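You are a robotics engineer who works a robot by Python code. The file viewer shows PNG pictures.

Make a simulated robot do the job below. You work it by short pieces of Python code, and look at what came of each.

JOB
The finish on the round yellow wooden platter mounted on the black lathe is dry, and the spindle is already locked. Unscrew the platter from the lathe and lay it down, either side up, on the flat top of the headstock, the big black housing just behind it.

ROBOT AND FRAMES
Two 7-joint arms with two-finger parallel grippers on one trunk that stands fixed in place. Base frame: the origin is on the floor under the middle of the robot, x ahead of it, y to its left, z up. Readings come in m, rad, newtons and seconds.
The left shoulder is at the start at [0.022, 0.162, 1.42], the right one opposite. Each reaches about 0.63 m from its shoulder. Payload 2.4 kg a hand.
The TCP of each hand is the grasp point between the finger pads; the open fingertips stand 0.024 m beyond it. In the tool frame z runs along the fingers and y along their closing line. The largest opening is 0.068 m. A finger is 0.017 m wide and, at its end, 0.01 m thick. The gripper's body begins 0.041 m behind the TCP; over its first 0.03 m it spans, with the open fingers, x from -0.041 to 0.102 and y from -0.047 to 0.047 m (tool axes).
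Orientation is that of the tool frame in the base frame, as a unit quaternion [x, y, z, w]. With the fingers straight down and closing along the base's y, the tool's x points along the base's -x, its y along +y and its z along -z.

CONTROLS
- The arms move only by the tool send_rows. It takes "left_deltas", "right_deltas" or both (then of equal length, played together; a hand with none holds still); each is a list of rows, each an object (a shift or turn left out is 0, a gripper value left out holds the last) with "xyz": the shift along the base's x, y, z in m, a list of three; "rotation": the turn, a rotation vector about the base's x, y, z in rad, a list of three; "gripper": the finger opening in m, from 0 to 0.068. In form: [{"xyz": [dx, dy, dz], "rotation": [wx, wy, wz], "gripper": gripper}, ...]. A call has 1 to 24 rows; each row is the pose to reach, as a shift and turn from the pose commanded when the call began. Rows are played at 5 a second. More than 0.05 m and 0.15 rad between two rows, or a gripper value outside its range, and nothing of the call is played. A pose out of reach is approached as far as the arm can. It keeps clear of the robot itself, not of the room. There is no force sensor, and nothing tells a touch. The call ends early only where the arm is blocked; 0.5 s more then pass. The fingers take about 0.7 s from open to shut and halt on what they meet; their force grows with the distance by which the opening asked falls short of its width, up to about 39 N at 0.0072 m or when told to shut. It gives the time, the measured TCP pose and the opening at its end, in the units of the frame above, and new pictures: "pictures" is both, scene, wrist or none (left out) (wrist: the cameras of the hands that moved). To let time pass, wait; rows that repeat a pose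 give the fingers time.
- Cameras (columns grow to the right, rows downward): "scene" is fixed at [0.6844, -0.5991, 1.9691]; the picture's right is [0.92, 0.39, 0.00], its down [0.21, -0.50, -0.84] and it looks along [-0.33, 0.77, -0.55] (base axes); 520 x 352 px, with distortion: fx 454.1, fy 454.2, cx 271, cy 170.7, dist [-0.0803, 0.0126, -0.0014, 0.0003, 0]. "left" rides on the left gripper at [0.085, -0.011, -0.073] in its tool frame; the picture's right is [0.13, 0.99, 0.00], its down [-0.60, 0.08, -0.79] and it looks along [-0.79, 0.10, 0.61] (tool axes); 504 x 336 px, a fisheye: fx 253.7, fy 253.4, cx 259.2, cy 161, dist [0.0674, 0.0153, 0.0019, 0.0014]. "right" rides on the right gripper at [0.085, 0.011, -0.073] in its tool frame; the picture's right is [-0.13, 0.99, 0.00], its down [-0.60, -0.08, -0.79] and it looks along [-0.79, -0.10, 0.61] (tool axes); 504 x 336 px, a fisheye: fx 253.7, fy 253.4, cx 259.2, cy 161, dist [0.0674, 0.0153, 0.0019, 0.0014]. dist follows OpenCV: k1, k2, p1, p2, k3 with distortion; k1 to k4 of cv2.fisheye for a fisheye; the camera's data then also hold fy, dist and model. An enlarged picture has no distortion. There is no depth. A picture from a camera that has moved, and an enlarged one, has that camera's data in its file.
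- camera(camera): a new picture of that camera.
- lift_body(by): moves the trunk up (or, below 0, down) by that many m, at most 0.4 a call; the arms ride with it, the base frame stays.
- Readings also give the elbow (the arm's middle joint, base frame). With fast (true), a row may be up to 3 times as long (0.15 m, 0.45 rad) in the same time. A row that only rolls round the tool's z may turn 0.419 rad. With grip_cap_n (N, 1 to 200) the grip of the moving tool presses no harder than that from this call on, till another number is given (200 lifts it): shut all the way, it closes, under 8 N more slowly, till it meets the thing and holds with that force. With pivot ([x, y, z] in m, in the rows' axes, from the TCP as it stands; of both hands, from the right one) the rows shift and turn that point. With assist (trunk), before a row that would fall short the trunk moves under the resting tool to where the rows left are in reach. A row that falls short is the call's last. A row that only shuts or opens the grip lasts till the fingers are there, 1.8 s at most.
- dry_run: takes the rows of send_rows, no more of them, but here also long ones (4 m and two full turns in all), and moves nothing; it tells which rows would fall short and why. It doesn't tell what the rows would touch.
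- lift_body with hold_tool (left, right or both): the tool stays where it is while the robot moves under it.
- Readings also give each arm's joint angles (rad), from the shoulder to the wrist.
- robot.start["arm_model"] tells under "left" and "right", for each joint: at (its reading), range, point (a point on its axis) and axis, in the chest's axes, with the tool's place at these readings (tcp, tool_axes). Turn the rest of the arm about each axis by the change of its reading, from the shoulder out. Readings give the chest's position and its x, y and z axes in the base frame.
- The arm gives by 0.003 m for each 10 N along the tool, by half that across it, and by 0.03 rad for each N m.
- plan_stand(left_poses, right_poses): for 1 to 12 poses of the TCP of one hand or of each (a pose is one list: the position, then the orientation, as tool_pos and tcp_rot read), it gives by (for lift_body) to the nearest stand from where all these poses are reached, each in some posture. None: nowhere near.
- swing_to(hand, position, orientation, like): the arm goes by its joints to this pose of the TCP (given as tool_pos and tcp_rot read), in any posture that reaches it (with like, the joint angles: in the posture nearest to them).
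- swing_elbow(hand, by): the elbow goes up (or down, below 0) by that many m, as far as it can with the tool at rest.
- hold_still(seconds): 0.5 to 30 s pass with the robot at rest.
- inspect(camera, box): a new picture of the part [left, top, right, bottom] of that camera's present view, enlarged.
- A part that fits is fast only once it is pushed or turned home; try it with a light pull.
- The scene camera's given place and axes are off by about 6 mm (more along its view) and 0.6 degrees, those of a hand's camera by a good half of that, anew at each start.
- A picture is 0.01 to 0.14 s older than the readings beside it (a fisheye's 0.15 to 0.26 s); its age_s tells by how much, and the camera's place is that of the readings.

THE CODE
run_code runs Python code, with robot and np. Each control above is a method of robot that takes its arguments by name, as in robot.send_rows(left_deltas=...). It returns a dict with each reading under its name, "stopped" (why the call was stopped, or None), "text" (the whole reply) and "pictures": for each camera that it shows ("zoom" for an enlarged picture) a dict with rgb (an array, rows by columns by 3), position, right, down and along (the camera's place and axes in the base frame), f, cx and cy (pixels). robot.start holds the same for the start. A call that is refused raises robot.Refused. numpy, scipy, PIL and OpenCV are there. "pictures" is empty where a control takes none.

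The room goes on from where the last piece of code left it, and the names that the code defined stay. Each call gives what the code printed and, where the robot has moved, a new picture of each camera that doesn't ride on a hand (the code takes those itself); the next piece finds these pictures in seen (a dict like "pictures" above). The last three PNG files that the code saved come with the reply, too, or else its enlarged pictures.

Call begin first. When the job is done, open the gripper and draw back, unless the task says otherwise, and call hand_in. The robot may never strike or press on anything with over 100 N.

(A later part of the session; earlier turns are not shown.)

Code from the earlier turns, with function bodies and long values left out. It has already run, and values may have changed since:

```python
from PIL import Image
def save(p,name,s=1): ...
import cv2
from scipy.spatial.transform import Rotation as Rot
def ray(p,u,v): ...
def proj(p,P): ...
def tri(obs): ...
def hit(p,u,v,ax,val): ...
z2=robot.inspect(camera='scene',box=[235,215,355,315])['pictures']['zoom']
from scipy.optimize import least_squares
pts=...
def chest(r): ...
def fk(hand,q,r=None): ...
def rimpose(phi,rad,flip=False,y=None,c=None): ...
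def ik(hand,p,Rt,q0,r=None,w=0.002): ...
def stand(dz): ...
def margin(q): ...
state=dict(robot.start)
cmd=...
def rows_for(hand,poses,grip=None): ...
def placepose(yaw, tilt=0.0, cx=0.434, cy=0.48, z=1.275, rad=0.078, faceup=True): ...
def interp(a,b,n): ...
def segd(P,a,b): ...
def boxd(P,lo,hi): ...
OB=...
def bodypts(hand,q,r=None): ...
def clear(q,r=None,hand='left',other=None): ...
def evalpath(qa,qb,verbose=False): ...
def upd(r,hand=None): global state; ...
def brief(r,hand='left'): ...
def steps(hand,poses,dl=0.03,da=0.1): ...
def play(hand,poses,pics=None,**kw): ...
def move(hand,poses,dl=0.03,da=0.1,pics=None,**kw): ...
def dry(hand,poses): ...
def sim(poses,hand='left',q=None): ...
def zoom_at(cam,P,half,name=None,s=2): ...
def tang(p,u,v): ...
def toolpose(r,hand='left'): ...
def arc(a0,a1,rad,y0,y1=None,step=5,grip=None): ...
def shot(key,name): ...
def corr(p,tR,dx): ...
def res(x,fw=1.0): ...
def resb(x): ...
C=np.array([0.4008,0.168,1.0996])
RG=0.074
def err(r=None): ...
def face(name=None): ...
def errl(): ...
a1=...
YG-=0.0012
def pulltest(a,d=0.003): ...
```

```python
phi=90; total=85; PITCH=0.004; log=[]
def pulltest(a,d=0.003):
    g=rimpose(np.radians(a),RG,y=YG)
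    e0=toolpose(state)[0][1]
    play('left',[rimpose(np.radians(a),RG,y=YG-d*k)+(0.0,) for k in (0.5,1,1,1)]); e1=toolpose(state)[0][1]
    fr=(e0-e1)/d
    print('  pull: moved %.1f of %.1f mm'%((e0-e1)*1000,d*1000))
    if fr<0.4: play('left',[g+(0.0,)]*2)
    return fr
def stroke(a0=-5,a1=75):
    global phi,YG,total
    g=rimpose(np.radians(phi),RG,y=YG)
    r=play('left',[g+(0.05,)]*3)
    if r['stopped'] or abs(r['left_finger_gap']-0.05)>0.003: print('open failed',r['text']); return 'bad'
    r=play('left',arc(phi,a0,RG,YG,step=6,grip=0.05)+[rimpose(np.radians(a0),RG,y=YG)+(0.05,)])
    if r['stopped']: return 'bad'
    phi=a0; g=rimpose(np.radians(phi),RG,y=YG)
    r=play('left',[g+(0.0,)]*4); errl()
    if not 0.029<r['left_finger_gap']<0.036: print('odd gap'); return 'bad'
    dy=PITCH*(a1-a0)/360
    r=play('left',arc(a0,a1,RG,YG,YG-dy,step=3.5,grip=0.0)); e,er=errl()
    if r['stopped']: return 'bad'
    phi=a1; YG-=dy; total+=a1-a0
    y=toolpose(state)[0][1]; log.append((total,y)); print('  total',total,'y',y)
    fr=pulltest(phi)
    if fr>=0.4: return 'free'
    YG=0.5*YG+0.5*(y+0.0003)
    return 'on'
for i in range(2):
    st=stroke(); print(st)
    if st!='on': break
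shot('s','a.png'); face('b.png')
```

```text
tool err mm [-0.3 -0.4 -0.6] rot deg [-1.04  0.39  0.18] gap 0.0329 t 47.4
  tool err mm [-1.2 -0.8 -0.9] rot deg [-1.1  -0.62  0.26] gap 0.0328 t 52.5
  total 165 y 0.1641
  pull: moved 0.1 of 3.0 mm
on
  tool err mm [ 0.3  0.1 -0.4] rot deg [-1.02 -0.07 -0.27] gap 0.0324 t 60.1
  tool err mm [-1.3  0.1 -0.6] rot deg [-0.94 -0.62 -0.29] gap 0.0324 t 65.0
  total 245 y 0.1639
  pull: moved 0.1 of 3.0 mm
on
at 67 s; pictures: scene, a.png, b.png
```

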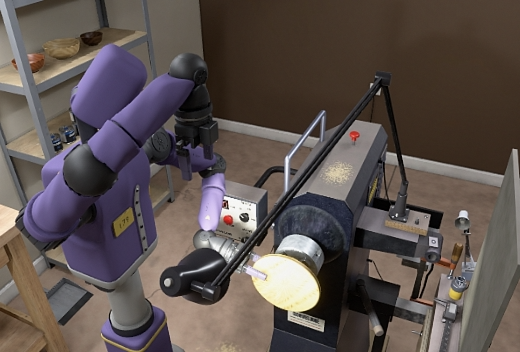

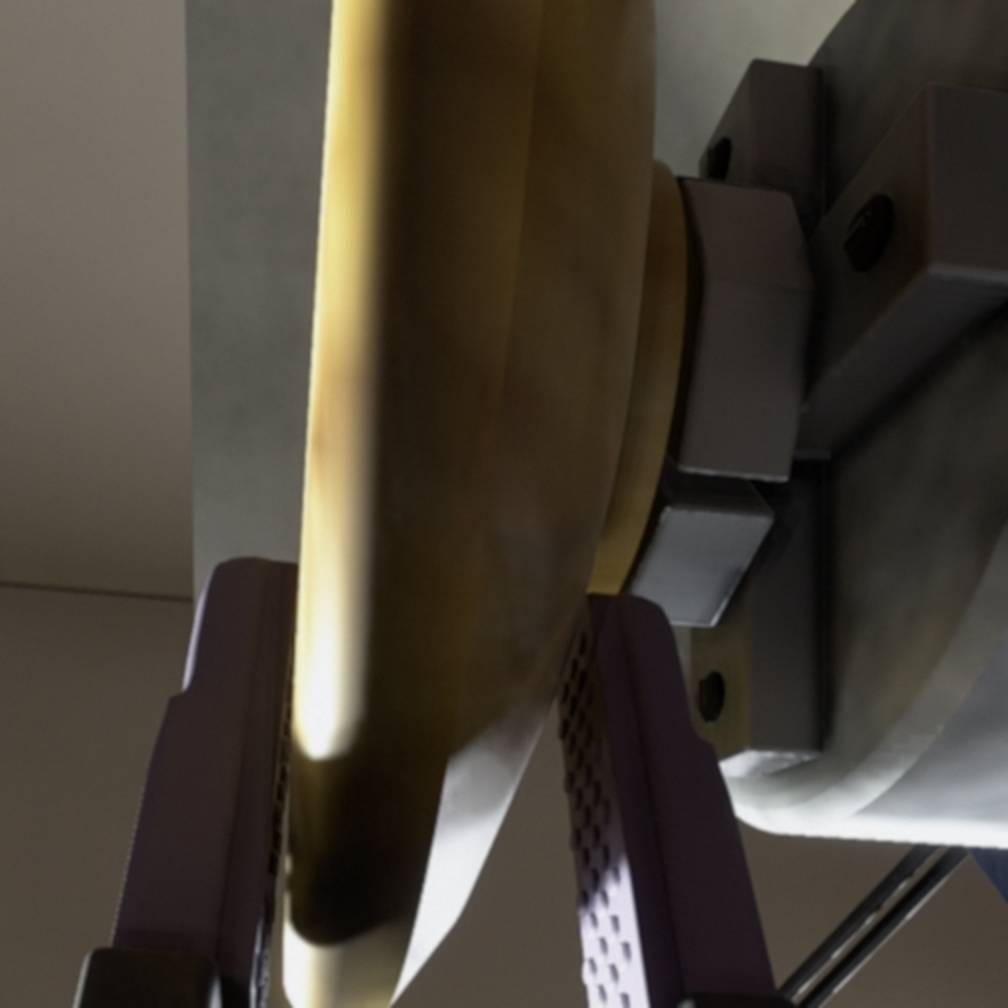

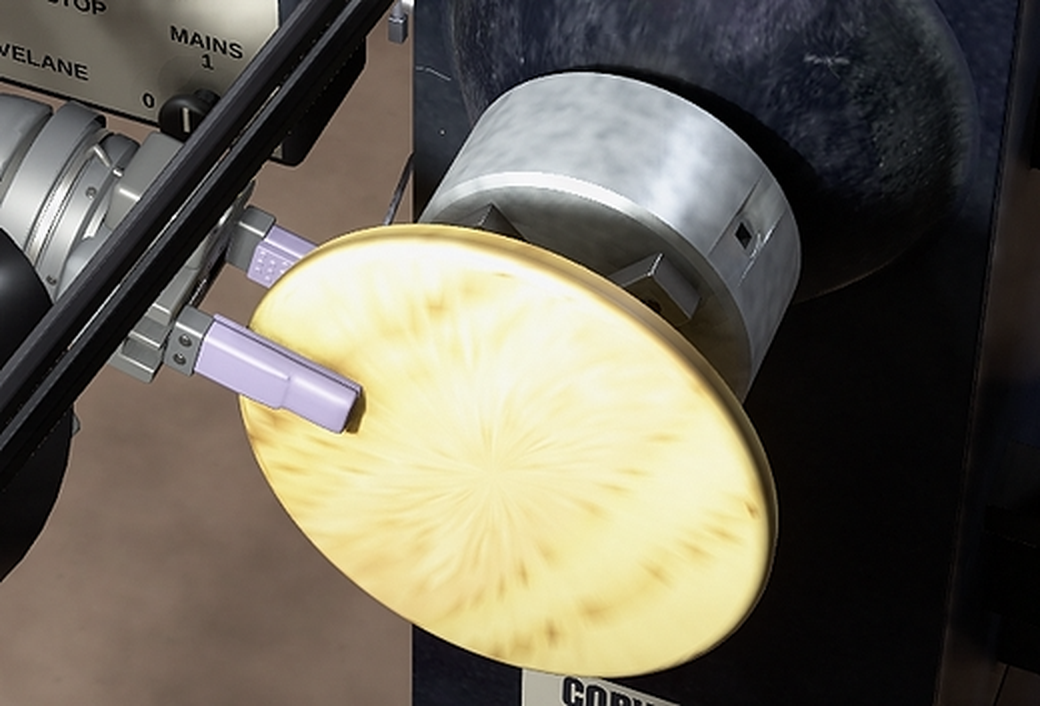

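```python
PITCH=0.0035
for i in range(4):
    st=stroke(-5,60); print(st)
    if st!='on': break
shot('s','a.png'); face('b.png')
```

```text
tool err mm [-0.8 -0.1 -0.2] rot deg [-0.7   0.16  0.31] gap 0.0324 t 73.8
  tool err mm [-1.4 -0.8  0.4] rot deg [-0.91 -0.67  0.26] gap 0.032 t 78.0
  total 310 y 0.1626
  pull: moved 0.1 of 3.0 mm
on
  tool err mm [-0.1 -0.2  0.1] rot deg [-0.92 -0.07 -0.04] gap 0.032 t 84.9
  tool err mm [-2.1 -0.3 -1. ] rot deg [-0.98 -0.41 -0.1 ] gap 0.032 t 89.2
  total 375 y 0.1622
  pull: moved 0.1 of 3.0 mm
on
  tool err mm [-0.6 -0.7 -0.7] rot deg [-0.9   0.04 -0.38] gap 0.0321 t 96.1
  tool err mm [-1.8 -0.6 -0.8] rot deg [-1.2  -0.67 -0.24] gap 0.0318 t 100.3
  total 440 y 0.1613
  pull: moved 0.0 of 3.0 mm
on
  tool err mm [-0.4  0.4 -0.6] rot deg [-1.03  0.16 -0.04] gap 0.0327 t 107.3
  tool err mm [ 0.3  1.2 -0.8] rot deg [-1.14 -0.77 -0.14] gap 0.0326 t 111.6
  total 505 y 0.1623
  pull: moved 0.1 of 3.0 mm
on
at 113 s; pictures: scene, a.png, b.png
```

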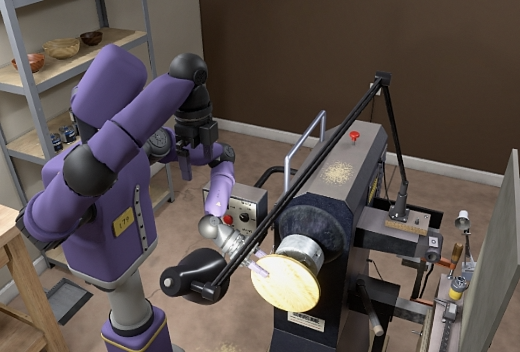

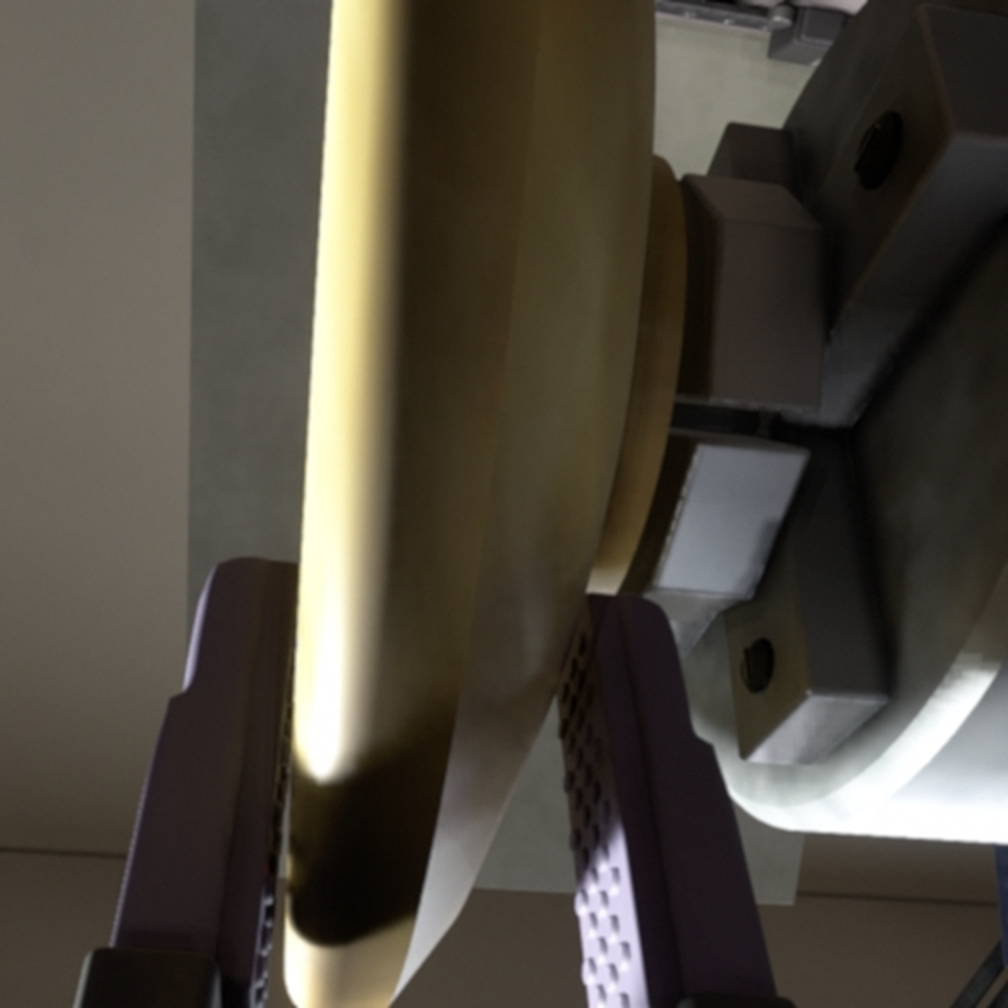

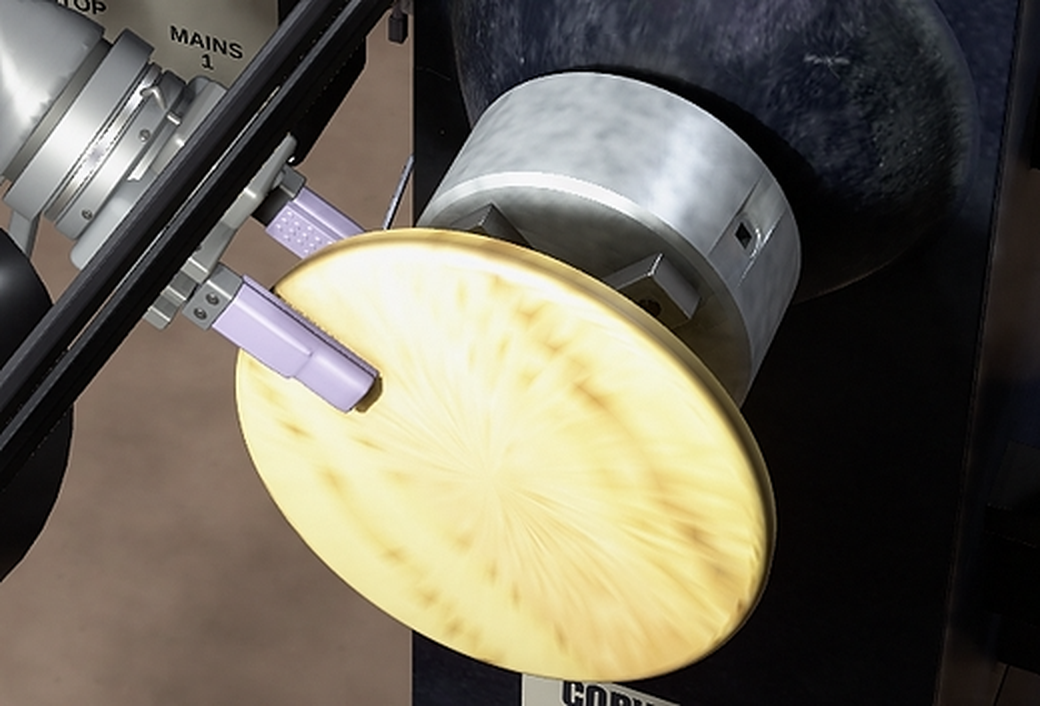

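```python
PITCH=0.003
for i in range(4):
    st=stroke(-5,60); print(st)
    if st!='on': break
shot('s','a.png'); face('b.png')
```

```text
tool err mm [0.4 0.2 0.2] rot deg [-0.92  0.27 -0.04] gap 0.0329 t 118.2
  tool err mm [-1.8  0.9 -1.2] rot deg [-0.98 -0.41 -0.1 ] gap 0.0327 t 122.5
  total 570 y 0.1622
  pull: moved 0.0 of 3.0 mm
on
  tool err mm [-0.6  1.3  1.1] rot deg [-0.82 -0.07  0.31] gap 0.0328 t 130.0
  tool err mm [-2.5 -1.8 -0.4] rot deg [-1.16 -0.41  0.28] gap 0.0326 t 134.2
  total 635 y 0.1596
  pull: moved 0.1 of 3.0 mm
on
  tool err mm [-0.4  0.1  0.8] rot deg [-0.93 -0.07  0.19] gap 0.0327 t 140.8
  tool err mm [-2.1  0.3 -1.5] rot deg [-0.95 -0.41  0.42] gap 0.0324 t 145.2
  total 700 y 0.1604
  pull: moved 0.1 of 3.0 mm
on
  tool err mm [-2.1 -1.4 -0.1] rot deg [-1.04  0.04  0.18] gap 0.0317 t 151.6
  tool err mm [-1.2 -0.2 -2.3] rot deg [ 0.03 -0.36  0.51] gap 0.0315 t 155.8
  total 765 y 0.1597
  pull: moved 1.4 of 3.0 mm
free
at 157 s; pictures: scene, a.png, b.png
```

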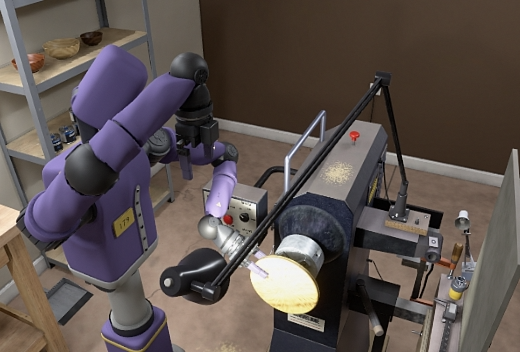

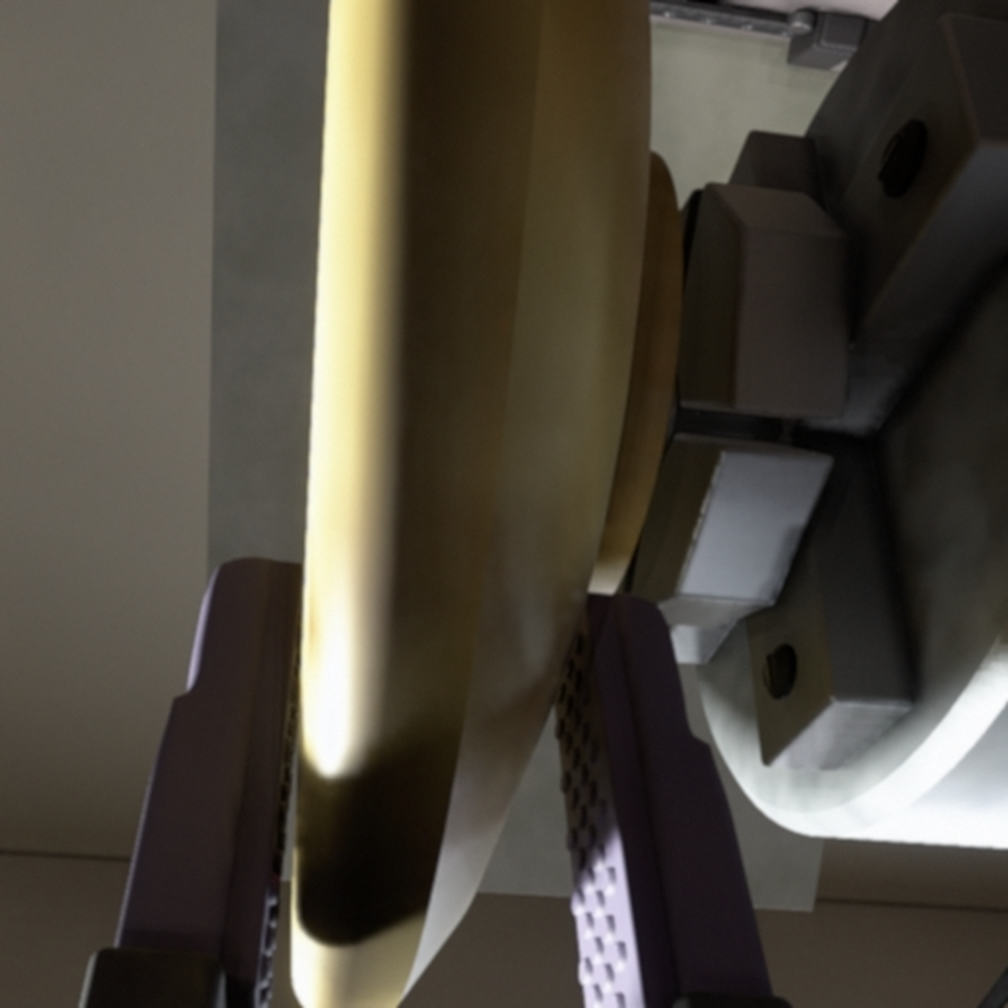

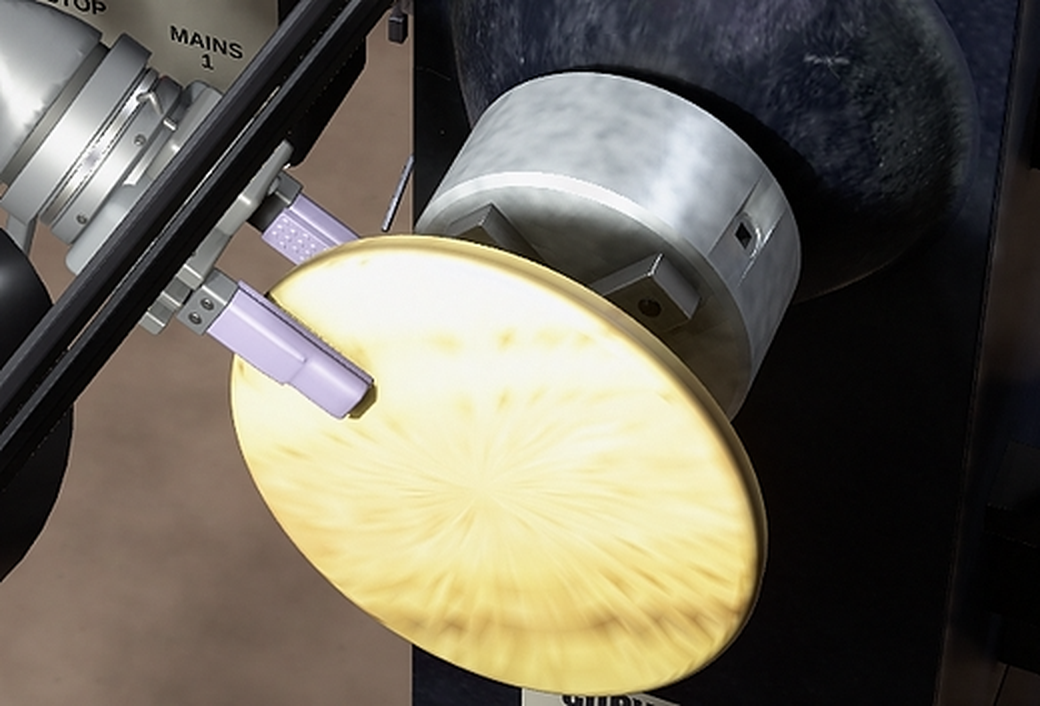

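```python
Y0=YG-0.003
for d in (0.004,0.010,0.035):
    y1=Y0-d
    r=play('left',steps('left',[rimpose(np.radians(60),RG,y=y1)+(0.0,)],dl=0.004)); e,er=errl()
    if abs(e[1])>0.004: print('still held'); break
shot('s','a.png'); face('b.png')
```

```text
tool err mm [ 0.  1. -1.] rot deg [-0.85 -0.41  0.36] gap 0.0315 t 157.4
  tool err mm [-0.2 -1.4  2.8] rot deg [0.06 0.16 0.1 ] gap 0.0277 t 158.8
  tool err mm [0.6 0.  0.3] rot deg [0.06 0.16 0.1 ] gap 0.0277 t 161.0
at 161 s; pictures: scene, a.png, b.png
```

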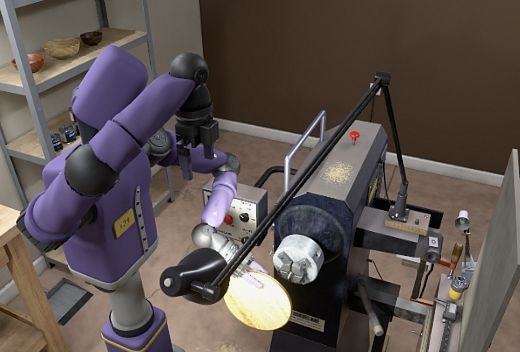

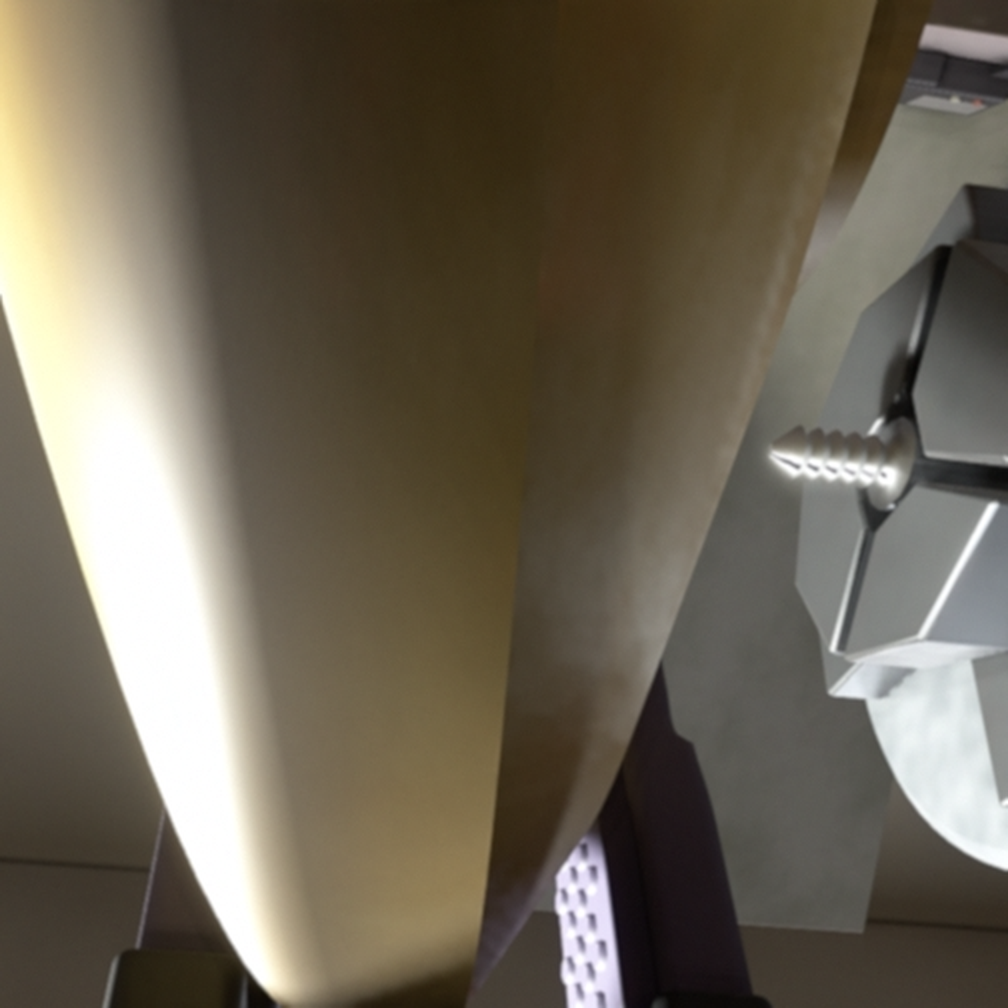

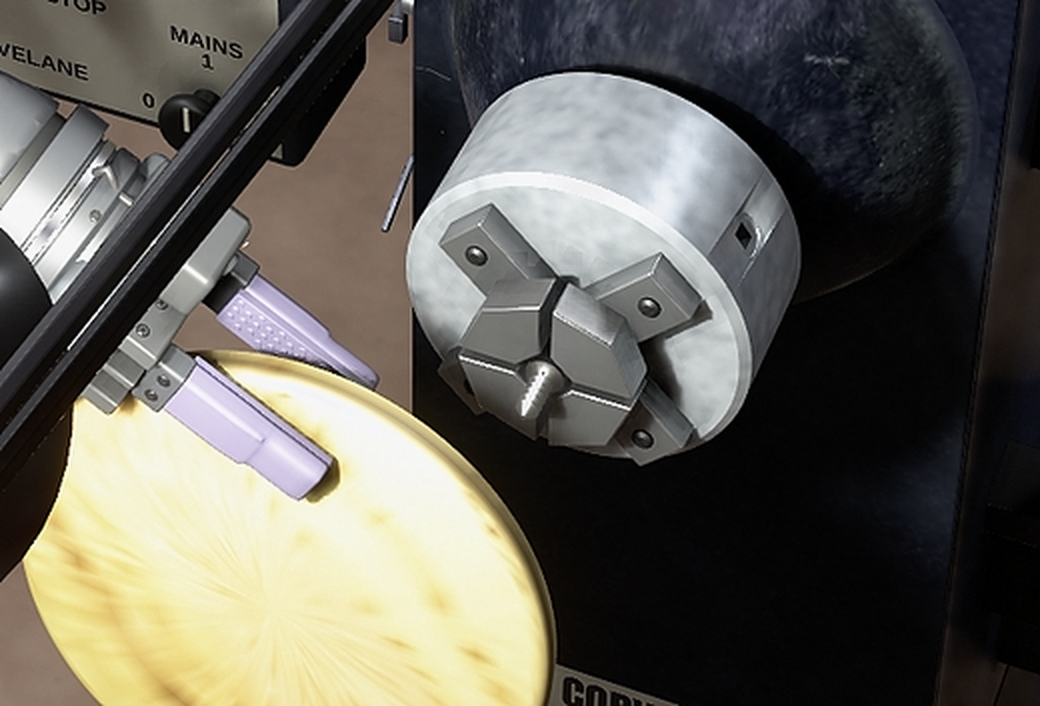

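```python
h1=robot.inspect(camera='scene',box=[200,235,320,345])['pictures']['zoom']; save(h1,'a.png',2)
rr=robot.camera(camera='right'); hr=rr['pictures']['right']; save(hr,'b.png',2)
rl=robot.camera(camera='left'); hl=rl['pictures']['left']; save(hl,'c.png',2)
print(rl['text'], state['time'])
```

```text
taken 161.0
at 161 s; pictures: a.png, b.png, c.png
```

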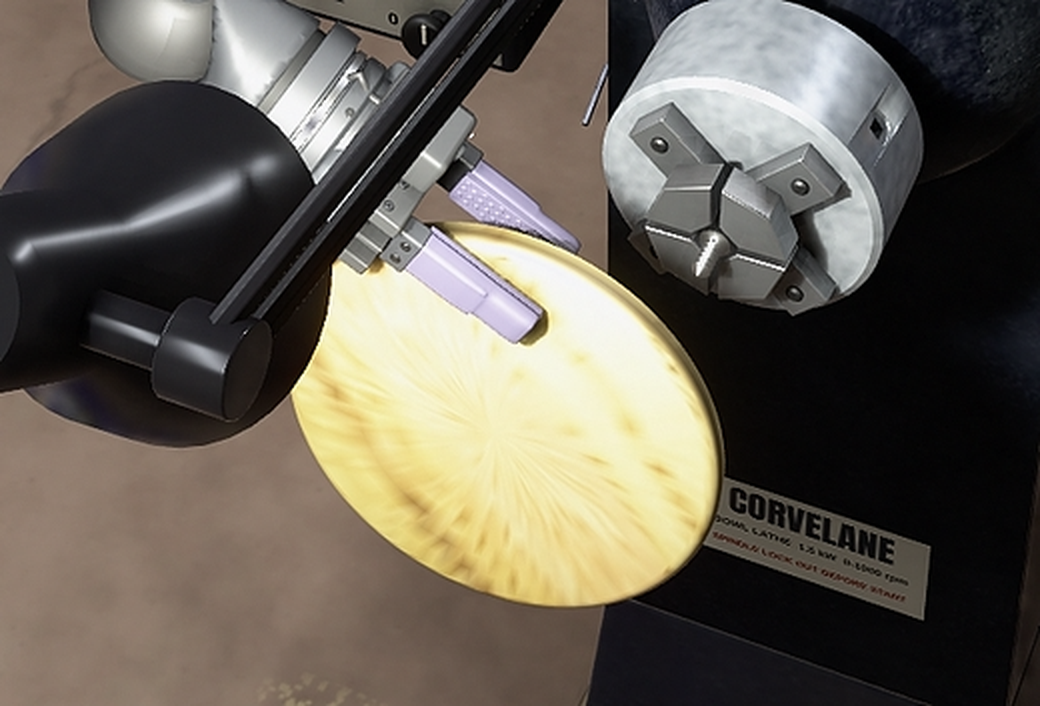

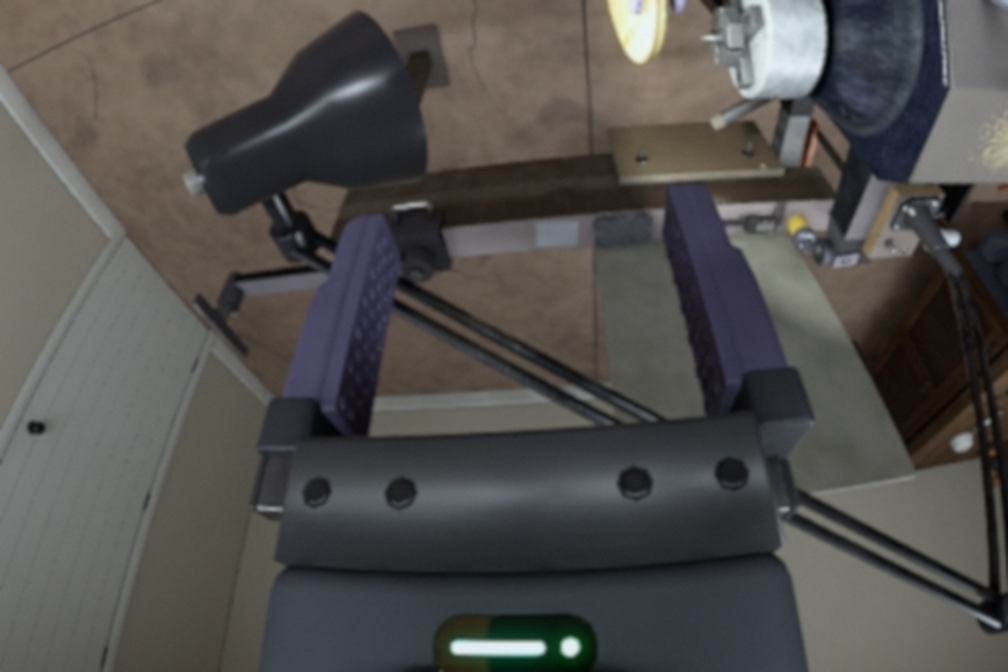

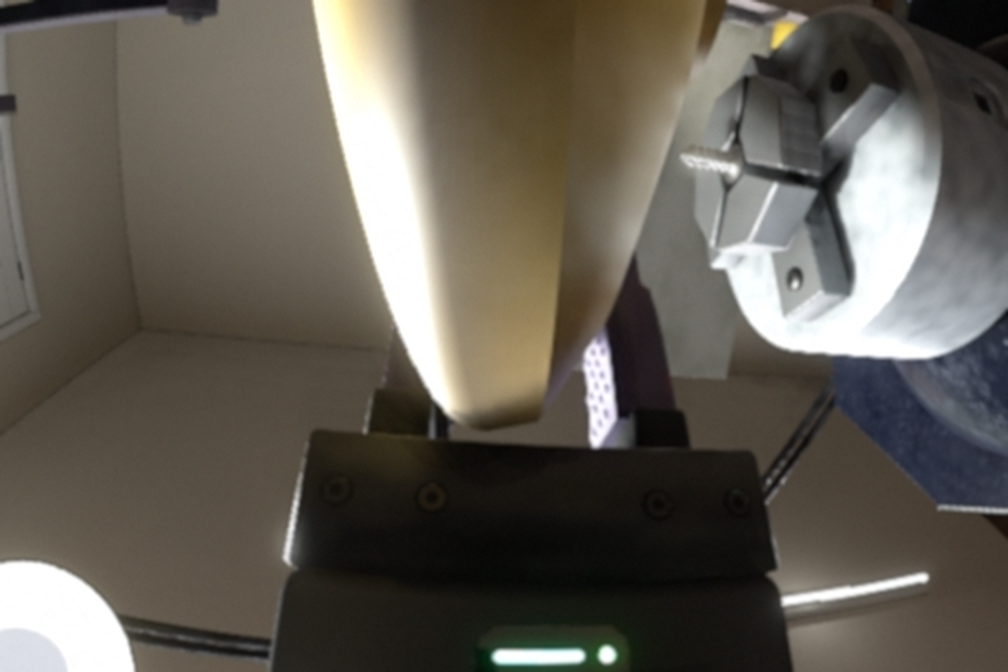

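```python
def circfit(p,L,y,R=None):
    P=np.array([hit(p,u/2,v/2,1,y) for u,v in L])[:,[0,2]]
    s=least_squares(lambda x:np.linalg.norm(P-x[:2],axis=1)-(R or x[2]),[P[:,0].mean(),P[:,1].mean(),0.09]); return s.x,np.round(s.fun*1000,1)
ref=circfit(z2,pts['z2'][1],0.150); print('ref',ref, 'centre mark',hit(z2,445/2,492/2,1,0.151))
tp,tR=toolpose(state); yf=tp[1]-0.0277/2
cur=circfit(h1,[(294,405),(320,470),(370,525),(430,570),(500,598),(560,606),(620,598),(680,568),(712,515),(718,455),(700,385),(650,315),(590,268),(520,238)],yf); print('cur',cur,'centre mark',hit(h1,492/2,437/2,1,yf))
off=C[[0,2]]-ref[0][:2]; cc=np.array([cur[0][0]+off[0],yf,cur[0][1]+off[1]])
print(tp,cc,'in tool',tR.inv().apply(cc-tp))
tip=tp+tR.apply([0,-0.0138,0.024]); print('tip',tip,'dist',np.linalg.norm(tip-cc))
print(proj(h1,[tp+tR.apply([x,-0.024,0.024]) for x in (-0.0085,0.0085)])*2)
```

```text
ref (array([0.4038, 1.1053, 0.093 ]), array([-1. , -1.2,  1.5,  1.7,  1.7, -1.9, -2. , -0.6,  1. ,  1.3, -0.1,
        0. ,  0.7, -0.7, -0.6])) centre mark [0.4026 0.151  1.0989]
cur (array([0.3363, 1.0593, 0.1079]), array([-12.3,  -1.4,   3.7,   7.9,   6.5,   2.5,  -2.5,  -5.5,  -6.7,
        -4. ,   1.8,   5.2,   4.7,  -0. ])) centre mark [0.3403 0.108  1.0461]
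[0.3367 0.1219 1.1359] [0.3333 0.108  1.0536] in tool [ 0.0729 -0.0139  0.0384]
tip [0.3574 0.1081 1.1238] dist 0.07427597036215287
[[527.1896 324.8081]
 [507.6983 344.5002]]
at 161 s; pictures: none, as the robot has not moved
```

```python
from scipy.spatial import ConvexHull
PROF=np.array([(0.0905,0),(0.0935,0.0015),(0.095,0.005),(0.095,0.009),(0.094,0.0140),(0.083,0.0228),(0.0645,0.031),(0.05,0.0365),(0.0334,0.0425)])
def plat_pts(c,n,N=120,prof=PROF):
    n=n/np.linalg.norm(n); a=np.cross(n,[0.3,0.1,1]) if abs(n[2])<0.9 else np.cross(n,[1,0,0]); a/=np.linalg.norm(a); b=np.cross(n,a); t=np.linspace(0,2*np.pi,N,endpoint=False)
    ring=np.outer(np.cos(t),a)+np.outer(np.sin(t),b)
    return np.concatenate([c+h*n+r_*ring for r_,h in prof])
def sil_res(p,L,c,n):
    # signed distance (m) of each ray to the convex body, by the silhouette in a gnomonic chart round the ray
    P=plat_pts(c,n)-np.array(p['position']); out=[]
    for u,v in L:
        o,d=ray(p,u/2,v/2); a=np.cross(d,[0.2,0.9,0.3]); a/=np.linalg.norm(a); b=np.cross(d,a)
        Q=np.stack([P@a,P@b],1); H=ConvexHull(Q); out.append(np.max(H.equations[:,2]))
    return np.array(out)
def contour(p,seed,thr=None):
    im=p['rgb'].astype(float); m=((im[...,0]>150)&(im[...,0]-im[...,2]>-2)&(im[...,1]>120)&((im[...,1]-im[...,2]>35)|(im.min(2)>235))).astype(np.uint8)
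    m=cv2.morphologyEx(m,cv2.MORPH_OPEN,np.ones((3,3),np.uint8)); n,lab=cv2.connectedComponents(m); k=lab[int(seed[1]/2),int(seed[0]/2)]
    cs,_=cv2.findContours((lab==k).astype(np.uint8),cv2.RETR_EXTERNAL,cv2.CHAIN_APPROX_NONE); return max(cs,key=len)[:,0]*2.0
Lref=[(217,400),(240,332),(290,287),(370,268),(480,287),(580,350),(665,445),(700,550),(675,625),(610,667),(550,674),(450,658),(350,611),(270,536),(230,470)]
c0=np.array([0.4008,0.150,1.0996]); n0=np.array([0,1.,0])
def shifted(p,dx): q=dict(p); q['position']=np.array(p['position'])+dx[0]*np.array(p['right'])+dx[1]*np.array(p['down'])+dx[2]*np.array(p['along']); return q
s=least_squares(lambda x:np.r_[sil_res(shifted(z2,x),Lref,c0,n0)/0.0005,x/0.01],np.zeros(3),x_scale=0.001,diff_step=None); SB=s.x; print('scene bias',SB,np.round(s.fun,1))
Ls=[(294,405),(320,470),(370,525),(430,570),(500,598),(560,607),(620,600),(682,570),(716,515),(725,455),(706,382),(655,308),(595,262),(525,231),(470,221)]
Ll=[(315,5),(335,120),(365,235),(400,330),(440,408),(485,430),(540,420),(590,338),(635,250),(672,140),(700,20)]
hlc=corr(hl,tR,np.array([0.001,-0.0015,0.001,0,0,0]))
def fitres(x):
    c=tp+tR.apply(x[:3]); n=tR.apply([x[3],1,x[4]])
    return np.r_[sil_res(shifted(h1,SB),Ls,c,n)/0.0007,sil_res(hlc,Ll,c,n)/0.001]
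s=least_squares(fitres,[0.065,-0.014,0.035,0,0],x_scale=[0.001,0.001,0.001,0.01,0.01]); print(s.x,np.round(s.fun,1))
PT=s.x.copy(); n=np.array([PT[3],1,PT[4]]); n/=np.linalg.norm(n); print('tilt deg',np.degrees(np.arccos(n[1])),'centre world',tp+tR.apply(PT[:3]))
for nm,P in (('front tip',[0.0085,-0.0138,0.024]),('front tip-',[-0.0085,-0.0138,0.024]),('front base',[0.0085,-0.0138,-0.02]),('back tip',[0.0085,0.0138,0.024]),('housing',[0.017,0,-0.041]),('cam',[0.085,-0.011,-0.073])):
    v=np.array(P)-PT[:3]; h=v@n; print(nm,'h',round(h,4),'r',round(np.linalg.norm(v-h*n),4))
im=cv2.resize(h1['rgb'],None,fx=2,fy=2)
for u,v in proj(shifted(h1,SB),plat_pts(tp+tR.apply(PT[:3]),tR.apply(n),60,PROF[[0,4]]))*2: cv2.circle(im,(int(u),int(v)),2,(255,0,0),-1)
Image.fromarray(im).save('a.png')
```

```text
scene bias [-0.0024 -0.0068 -0.0236] [ 0.6  1.4  1.8  1.2  0.7 -5.1 -5.7  1.9  4.4  1.8 -1.5 -2.6 -1.6 -2.5
 -1.2 -0.2 -0.7 -2.4]
[ 0.0625 -0.0226  0.0442  0.1405  0.004 ] [ 0.6  1.3 -0.7 -0.1 -0.5 -0.7 -0.8  1.  -0.4 -0.9 -1.   0.5  0.6  0.9
  0.8 -1.  -0.9 -0.8 -0.8 -0.6 -0.1 -0.4 -1.9 -1.1 -1.4 -1.6]
tilt deg 8.00366879087312 centre world [0.3435 0.0994 1.0596]
front tip h 0.0011 r 0.0583
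front tip- h -0.0013 r 0.0743
front base h 0.0009 r 0.0844
back tip h 0.0284 r 0.062
housing h 0.0157 r 0.098
cam h 0.0141 r 0.1191
at 161 s; pictures: a.png
```

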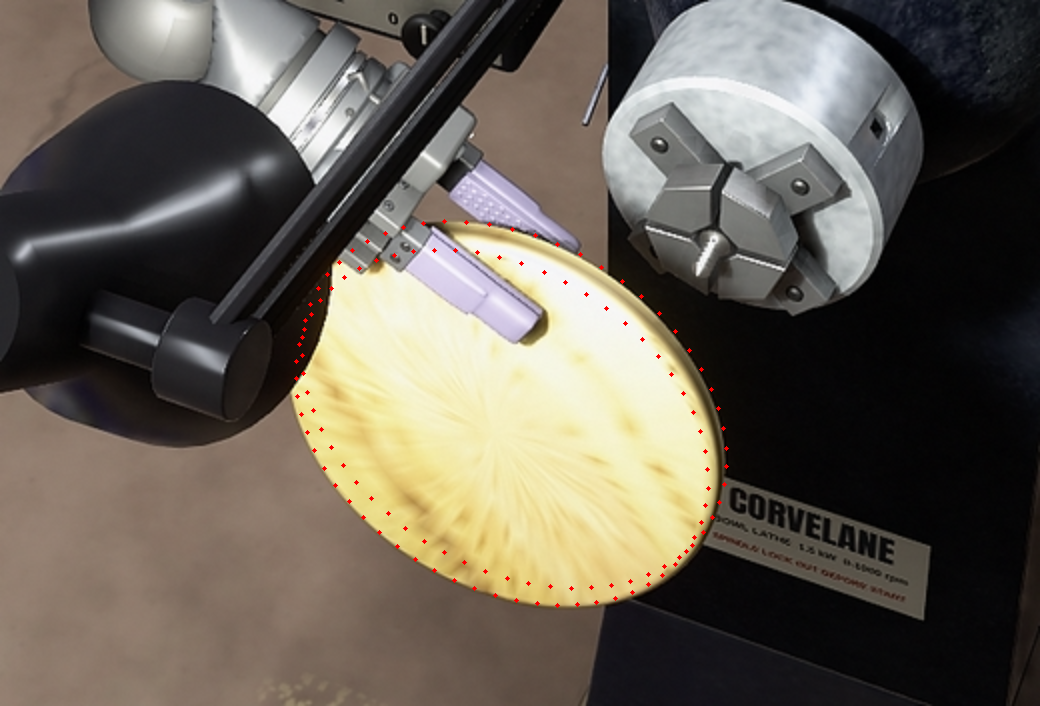

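```python
def lathe_d(P):
    r_=np.hypot(P[:,0]-0.4008,P[:,2]-1.0996); y=P[:,1]
    def cyl(R,y0,y1): return np.hypot(np.maximum(r_-R,0),np.maximum(np.maximum(y0-y,y-y1),0))
    return np.minimum.reduce([cyl(0.005,0.175,0.2),cyl(0.066,0.197,0.29),cyl(0.09,0.29,0.32),cyl(0.118,0.32,0.37)])
OB.pop('platter',None); OB['chuck']=lathe_d
def head_d(P):
    ztop=1.24-np.maximum(0.382-P[:,0],0)*0.6
    Q=P.copy(); Q[:,2]-=ztop
    return boxd(Q,[0.28,0.368,-1],[0.53,0.87,0])
OB['head']=head_d
def plat_world(ps): return plat_pts(ps[0]+ps[1].apply(PT[:3]),ps[1].apply([PT[3],1,PT[4]]),36,np.r_[PROF[[0,4,6]],[[0.033,0.048]]])
def simfull(poses,every=3,show=True):
    q=np.array(state['left_joint angles']); m={}; mp={}; em=0; oth=bodypts('right',state['right_joint angles'],state)
    for i,ps in enumerate(poses):
        if i%every and i!=len(poses)-1: continue
        q,e=ik('left',ps[0],ps[1],q,state); em=max(em,e)
        for k,v in clear(q,state,'left',oth).items(): m[k]=min(m.get(k,9),round(v,3))
        W=plat_world(ps)
        for k,f in OB.items(): mp[k]=min(mp.get(k,9),round(float(f(W).min()),3))
        mp['minx']=min(mp.get('minx',9),round(float(W[:,0].min()),3))
        if show and i%(every*4)==0: J=fk('left',q,state)[2]; print(i,np.round(q,2),round(e,4),'el',np.round(J[3],2),'wr',np.round(J[5],2))
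    print('end',np.round(q,2),'err',round(em,4)); print(' arm',m); print(' platter',mp)
Rnow=cmd['left'][1]; pnow=cmd['left'][0]; cnow=pnow+Rnow.apply(PT[:3])
from scipy.interpolate import PchipInterpolator
def carry(keys,N):
    K=np.array(keys,float); f=PchipInterpolator(K[:,0],K[:,1:]); out=[]
    for k in range(1,N+1):
        u=k/N; u=u*u*(3-2*u)*0.6+0.4*u; v=f(u*K[-1,0])
        R=Rot.from_rotvec([0,0,np.radians(v[4])])*Rot.from_rotvec([-np.radians(v[3]),0,0])*Rnow
        out.append((v[:3]-R.apply(PT[:3]),R,0.0))
    return out
keys=[[0,*cnow,0,0],[1,0.37,0.095,1.12,15,10],[2,0.40,0.10,1.20,45,40],[3,0.42,0.13,1.28,75,75],[4,0.43,0.20,1.34,90,100]]
path=carry(keys,72); simfull(path)
fin=[(np.array(c_)-Rf.apply(PT[:3]),Rf) for c_,Rf in [([0.436,0.33,1.35],Rot.from_rotvec([0,0,np.radians(115)])*Rot.from_rotvec([-np.pi/2,0,0])*Rnow),([0.436,0.465,1.35],Rot.from_rotvec([0,0,np.radians(118)])*Rot.from_rotvec([-np.pi/2,0,0])*Rnow),([0.436,0.465,1.29],Rot.from_rotvec([0,0,np.radians(118)])*Rot.from_rotvec([-np.pi/2,0,0])*Rnow)]]
d=dry('left',path[3::4]+fin)
```

```text
0 [ 0.79  0.86 -1.66  2.15 -0.34 -1.32  1.72] 0.0 el [0.15 0.33 1.29] wr [0.19 0.12 1.22]
12 [ 0.82  0.9  -1.59  2.21 -0.26 -1.31  1.77] 0.0 el [0.15 0.33 1.3 ] wr [0.2  0.13 1.24]
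24 [ 0.83  0.95 -1.45  2.29 -0.17 -1.39  1.97] 0.0 el [0.14 0.34 1.31] wr [0.21 0.13 1.28]
36 [ 0.72  0.79 -1.3   2.35 -0.35 -1.81  2.4 ] 0.0 el [0.15 0.31 1.28] wr [0.2 0.1 1.3]
48 [ 0.46  0.34 -0.98  2.15 -0.99 -2.01  2.43] 0.0 el [0.14 0.22 1.22] wr [0.22 0.03 1.3 ]
60 [ 0.48  0.13 -0.81  1.91 -1.3  -2.01  2.5 ] 0.0 el [0.15 0.17 1.22] wr [0.27 0.01 1.31]
end [ 0.53  0.1  -0.71  1.82 -1.38 -2.01  2.53] err 0.0
 arm {'lamparm': 0.094, 'lamparm2': 0.278, 'shade': 0.023, 'handle': 0.113, 'ctrl': 0.074, 'head': 0.163, 'chuck': 0.015, 'other': 0.145}
 platter {'lamparm': 0.132, 'lamparm2': 0.172, 'shade': 0.111, 'handle': 0.151, 'ctrl': 0.226, 'head': 0.11, 'chuck': 0.028, 'minx': 0.25}
every row is in reach
at 161 s; pictures: scene
```

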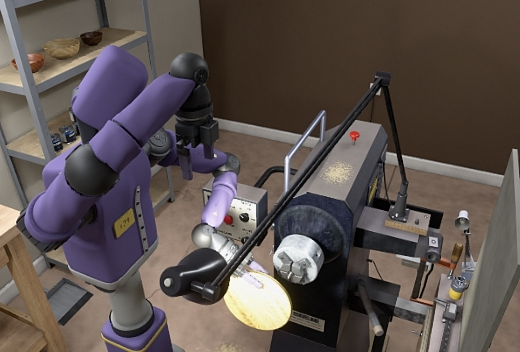

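```python
keys=[[0,*cnow,0,0],[1,0.375,0.09,1.12,15,3],[2,0.40,0.10,1.21,45,15],[3,0.42,0.15,1.29,75,42],[4,0.43,0.245,1.335,90,80]]
path=carry(keys,72); simfull(path)
print(max(np.linalg.norm(b[0]-a[0]) for a,b in zip(path,path[1:])),max((b[1]*a[1].inv()).magnitude() for a,b in zip(path,path[1:])))
d=dry('left',path[3::4]+fin)
```

```text
0 [ 0.79  0.86 -1.66  2.15 -0.34 -1.32  1.72] 0.0 el [0.15 0.33 1.29] wr [0.19 0.12 1.22]
12 [ 0.84  0.9  -1.6   2.19 -0.25 -1.26  1.75] 0.0 el [0.15 0.33 1.31] wr [0.21 0.13 1.24]
24 [ 0.89  1.03 -1.48  2.25 -0.13 -1.11  1.91] 0.0 el [0.14 0.35 1.33] wr [0.22 0.15 1.28]
36 [ 0.82  1.19 -1.3   2.34 -0.17 -1.02  2.4 ] 0.0 el [0.11 0.37 1.35] wr [0.22 0.19 1.31]
48 [ 0.68  1.16 -1.19  2.43 -0.42 -1.39  2.9 ] 0.0 el [0.1  0.37 1.33] wr [0.2  0.17 1.31]
60 [ 0.66  0.95 -1.12  2.37 -0.58 -1.85  2.97] 0.0 el [0.13 0.34 1.3 ] wr [0.22 0.14 1.31]
end [ 0.59  0.78 -0.94  2.23 -0.74 -2.01  2.87] err 0.0
 arm {'lamparm': 0.144, 'lamparm2': 0.242, 'shade': 0.126, 'handle': 0.112, 'ctrl': 0.076, 'head': 0.099, 'chuck': 0.017, 'other': 0.163}
 platter {'lamparm': 0.149, 'lamparm2': 0.145, 'shade': 0.123, 'handle': 0.114, 'ctrl': 0.212, 'head': 0.078, 'chuck': 0.032, 'minx': 0.25}
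0.005313971531614585 0.0530569483448373
every row is in reach
at 161 s; pictures: scene
```

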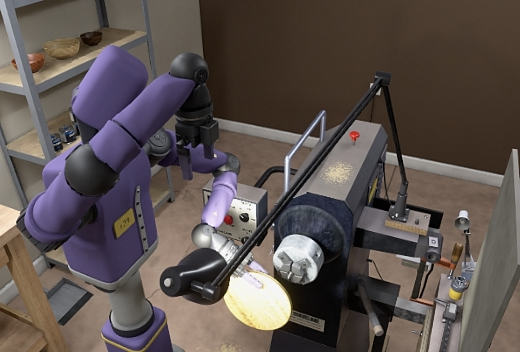

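```python
r=play('left',path[:18]); errl()
if not r['stopped'] and r['left_finger_gap']>0.0265:
    r=play('left',path[18:38]); errl()
brief(r)
hl2=robot.camera(camera='left')['pictures']['left']; save(hl2,'c.png',2)
h2=robot.inspect(camera='scene',box=[190,170,350,320])['pictures']['zoom']; save(h2,'a.png',2)
```

```text
tool err mm [-0.4 -0.1 -0.2] rot deg [-0.    0.47  0.26] gap 0.0277 t 164.9
  tool err mm [-0.4 -1.5  0.3] rot deg [ 0.14 -0.15 -0.02] gap 0.0276 t 169.7
t 169.7 stopped None pos [0.3751 0.1698 1.2561] quat [-0.328  0.744 -0.289  0.506] gap 0.0276 q [ 0.83  1.2  -1.31  2.38 -0.19 -1.06  2.46] elbow [0.106 0.375 1.348] chest [0.007 0.003 1.417]
at 170 s; pictures: scene, c.png, a.png
```

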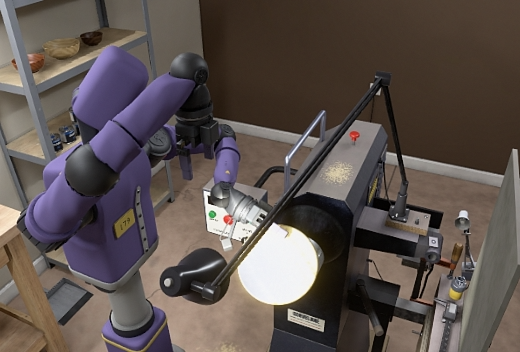

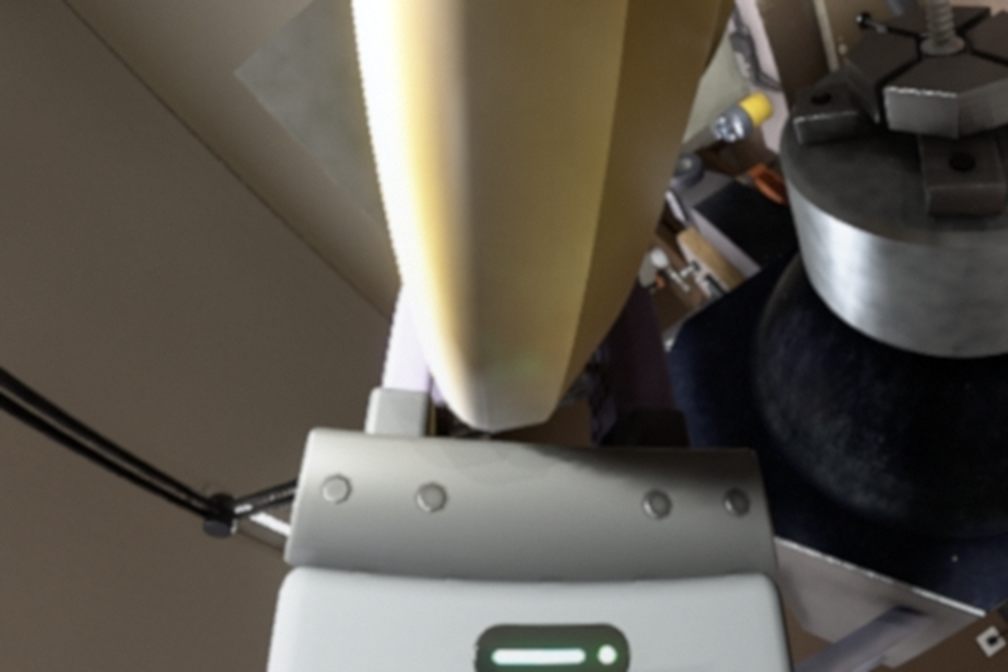

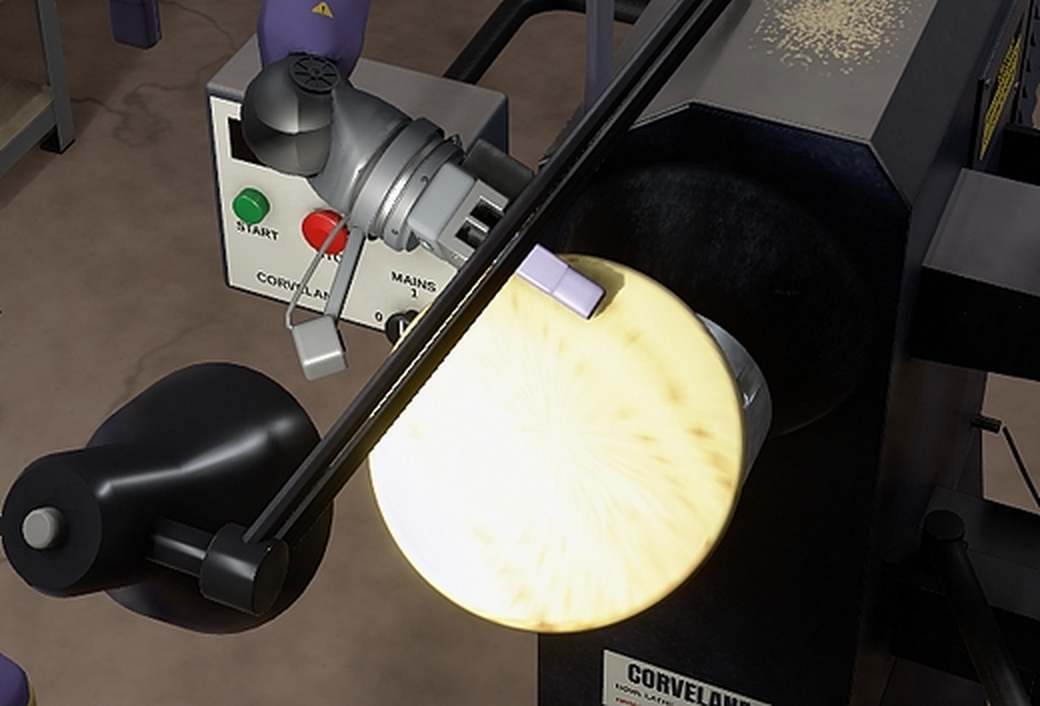

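```python
r=play('left',path[38:54]); errl()
if not r['stopped'] and r['left_finger_gap']>0.026 and 'short' not in r['text']:
    r=play('left',path[54:]); errl()
r=robot.hold_still(seconds=0.5); upd(r); brief(r)
hl3=robot.camera(camera='left')['pictures']['left']; save(hl3,'c.png',2)
h3=robot.inspect(camera='scene',box=[220,130,380,270])['pictures']['zoom']; save(h3,'a.png',2)
hr3=robot.camera(camera='right')['pictures']['right']; save(hr3,'b.png',2)
```

```text
tool err mm [-0.6  1.5 -0.9] rot deg [-0.4  -0.09 -0.16] gap 0.0276 t 173.3
  tool err mm [ 0.6 -1.1  0.6] rot deg [-0.38  0.02 -0.14] gap 0.0276 t 177.1
t 177.6 stopped None pos [0.3545 0.2513 1.3136] quat [ 0.667 -0.243  0.242 -0.662] gap 0.0276 q [ 0.25  0.45 -0.5   2.25 -1.02 -1.67  2.56] elbow [0.098 0.255 1.215] chest [0.007 0.002 1.42 ]
at 178 s; pictures: scene, c.png, a.png, b.png
```

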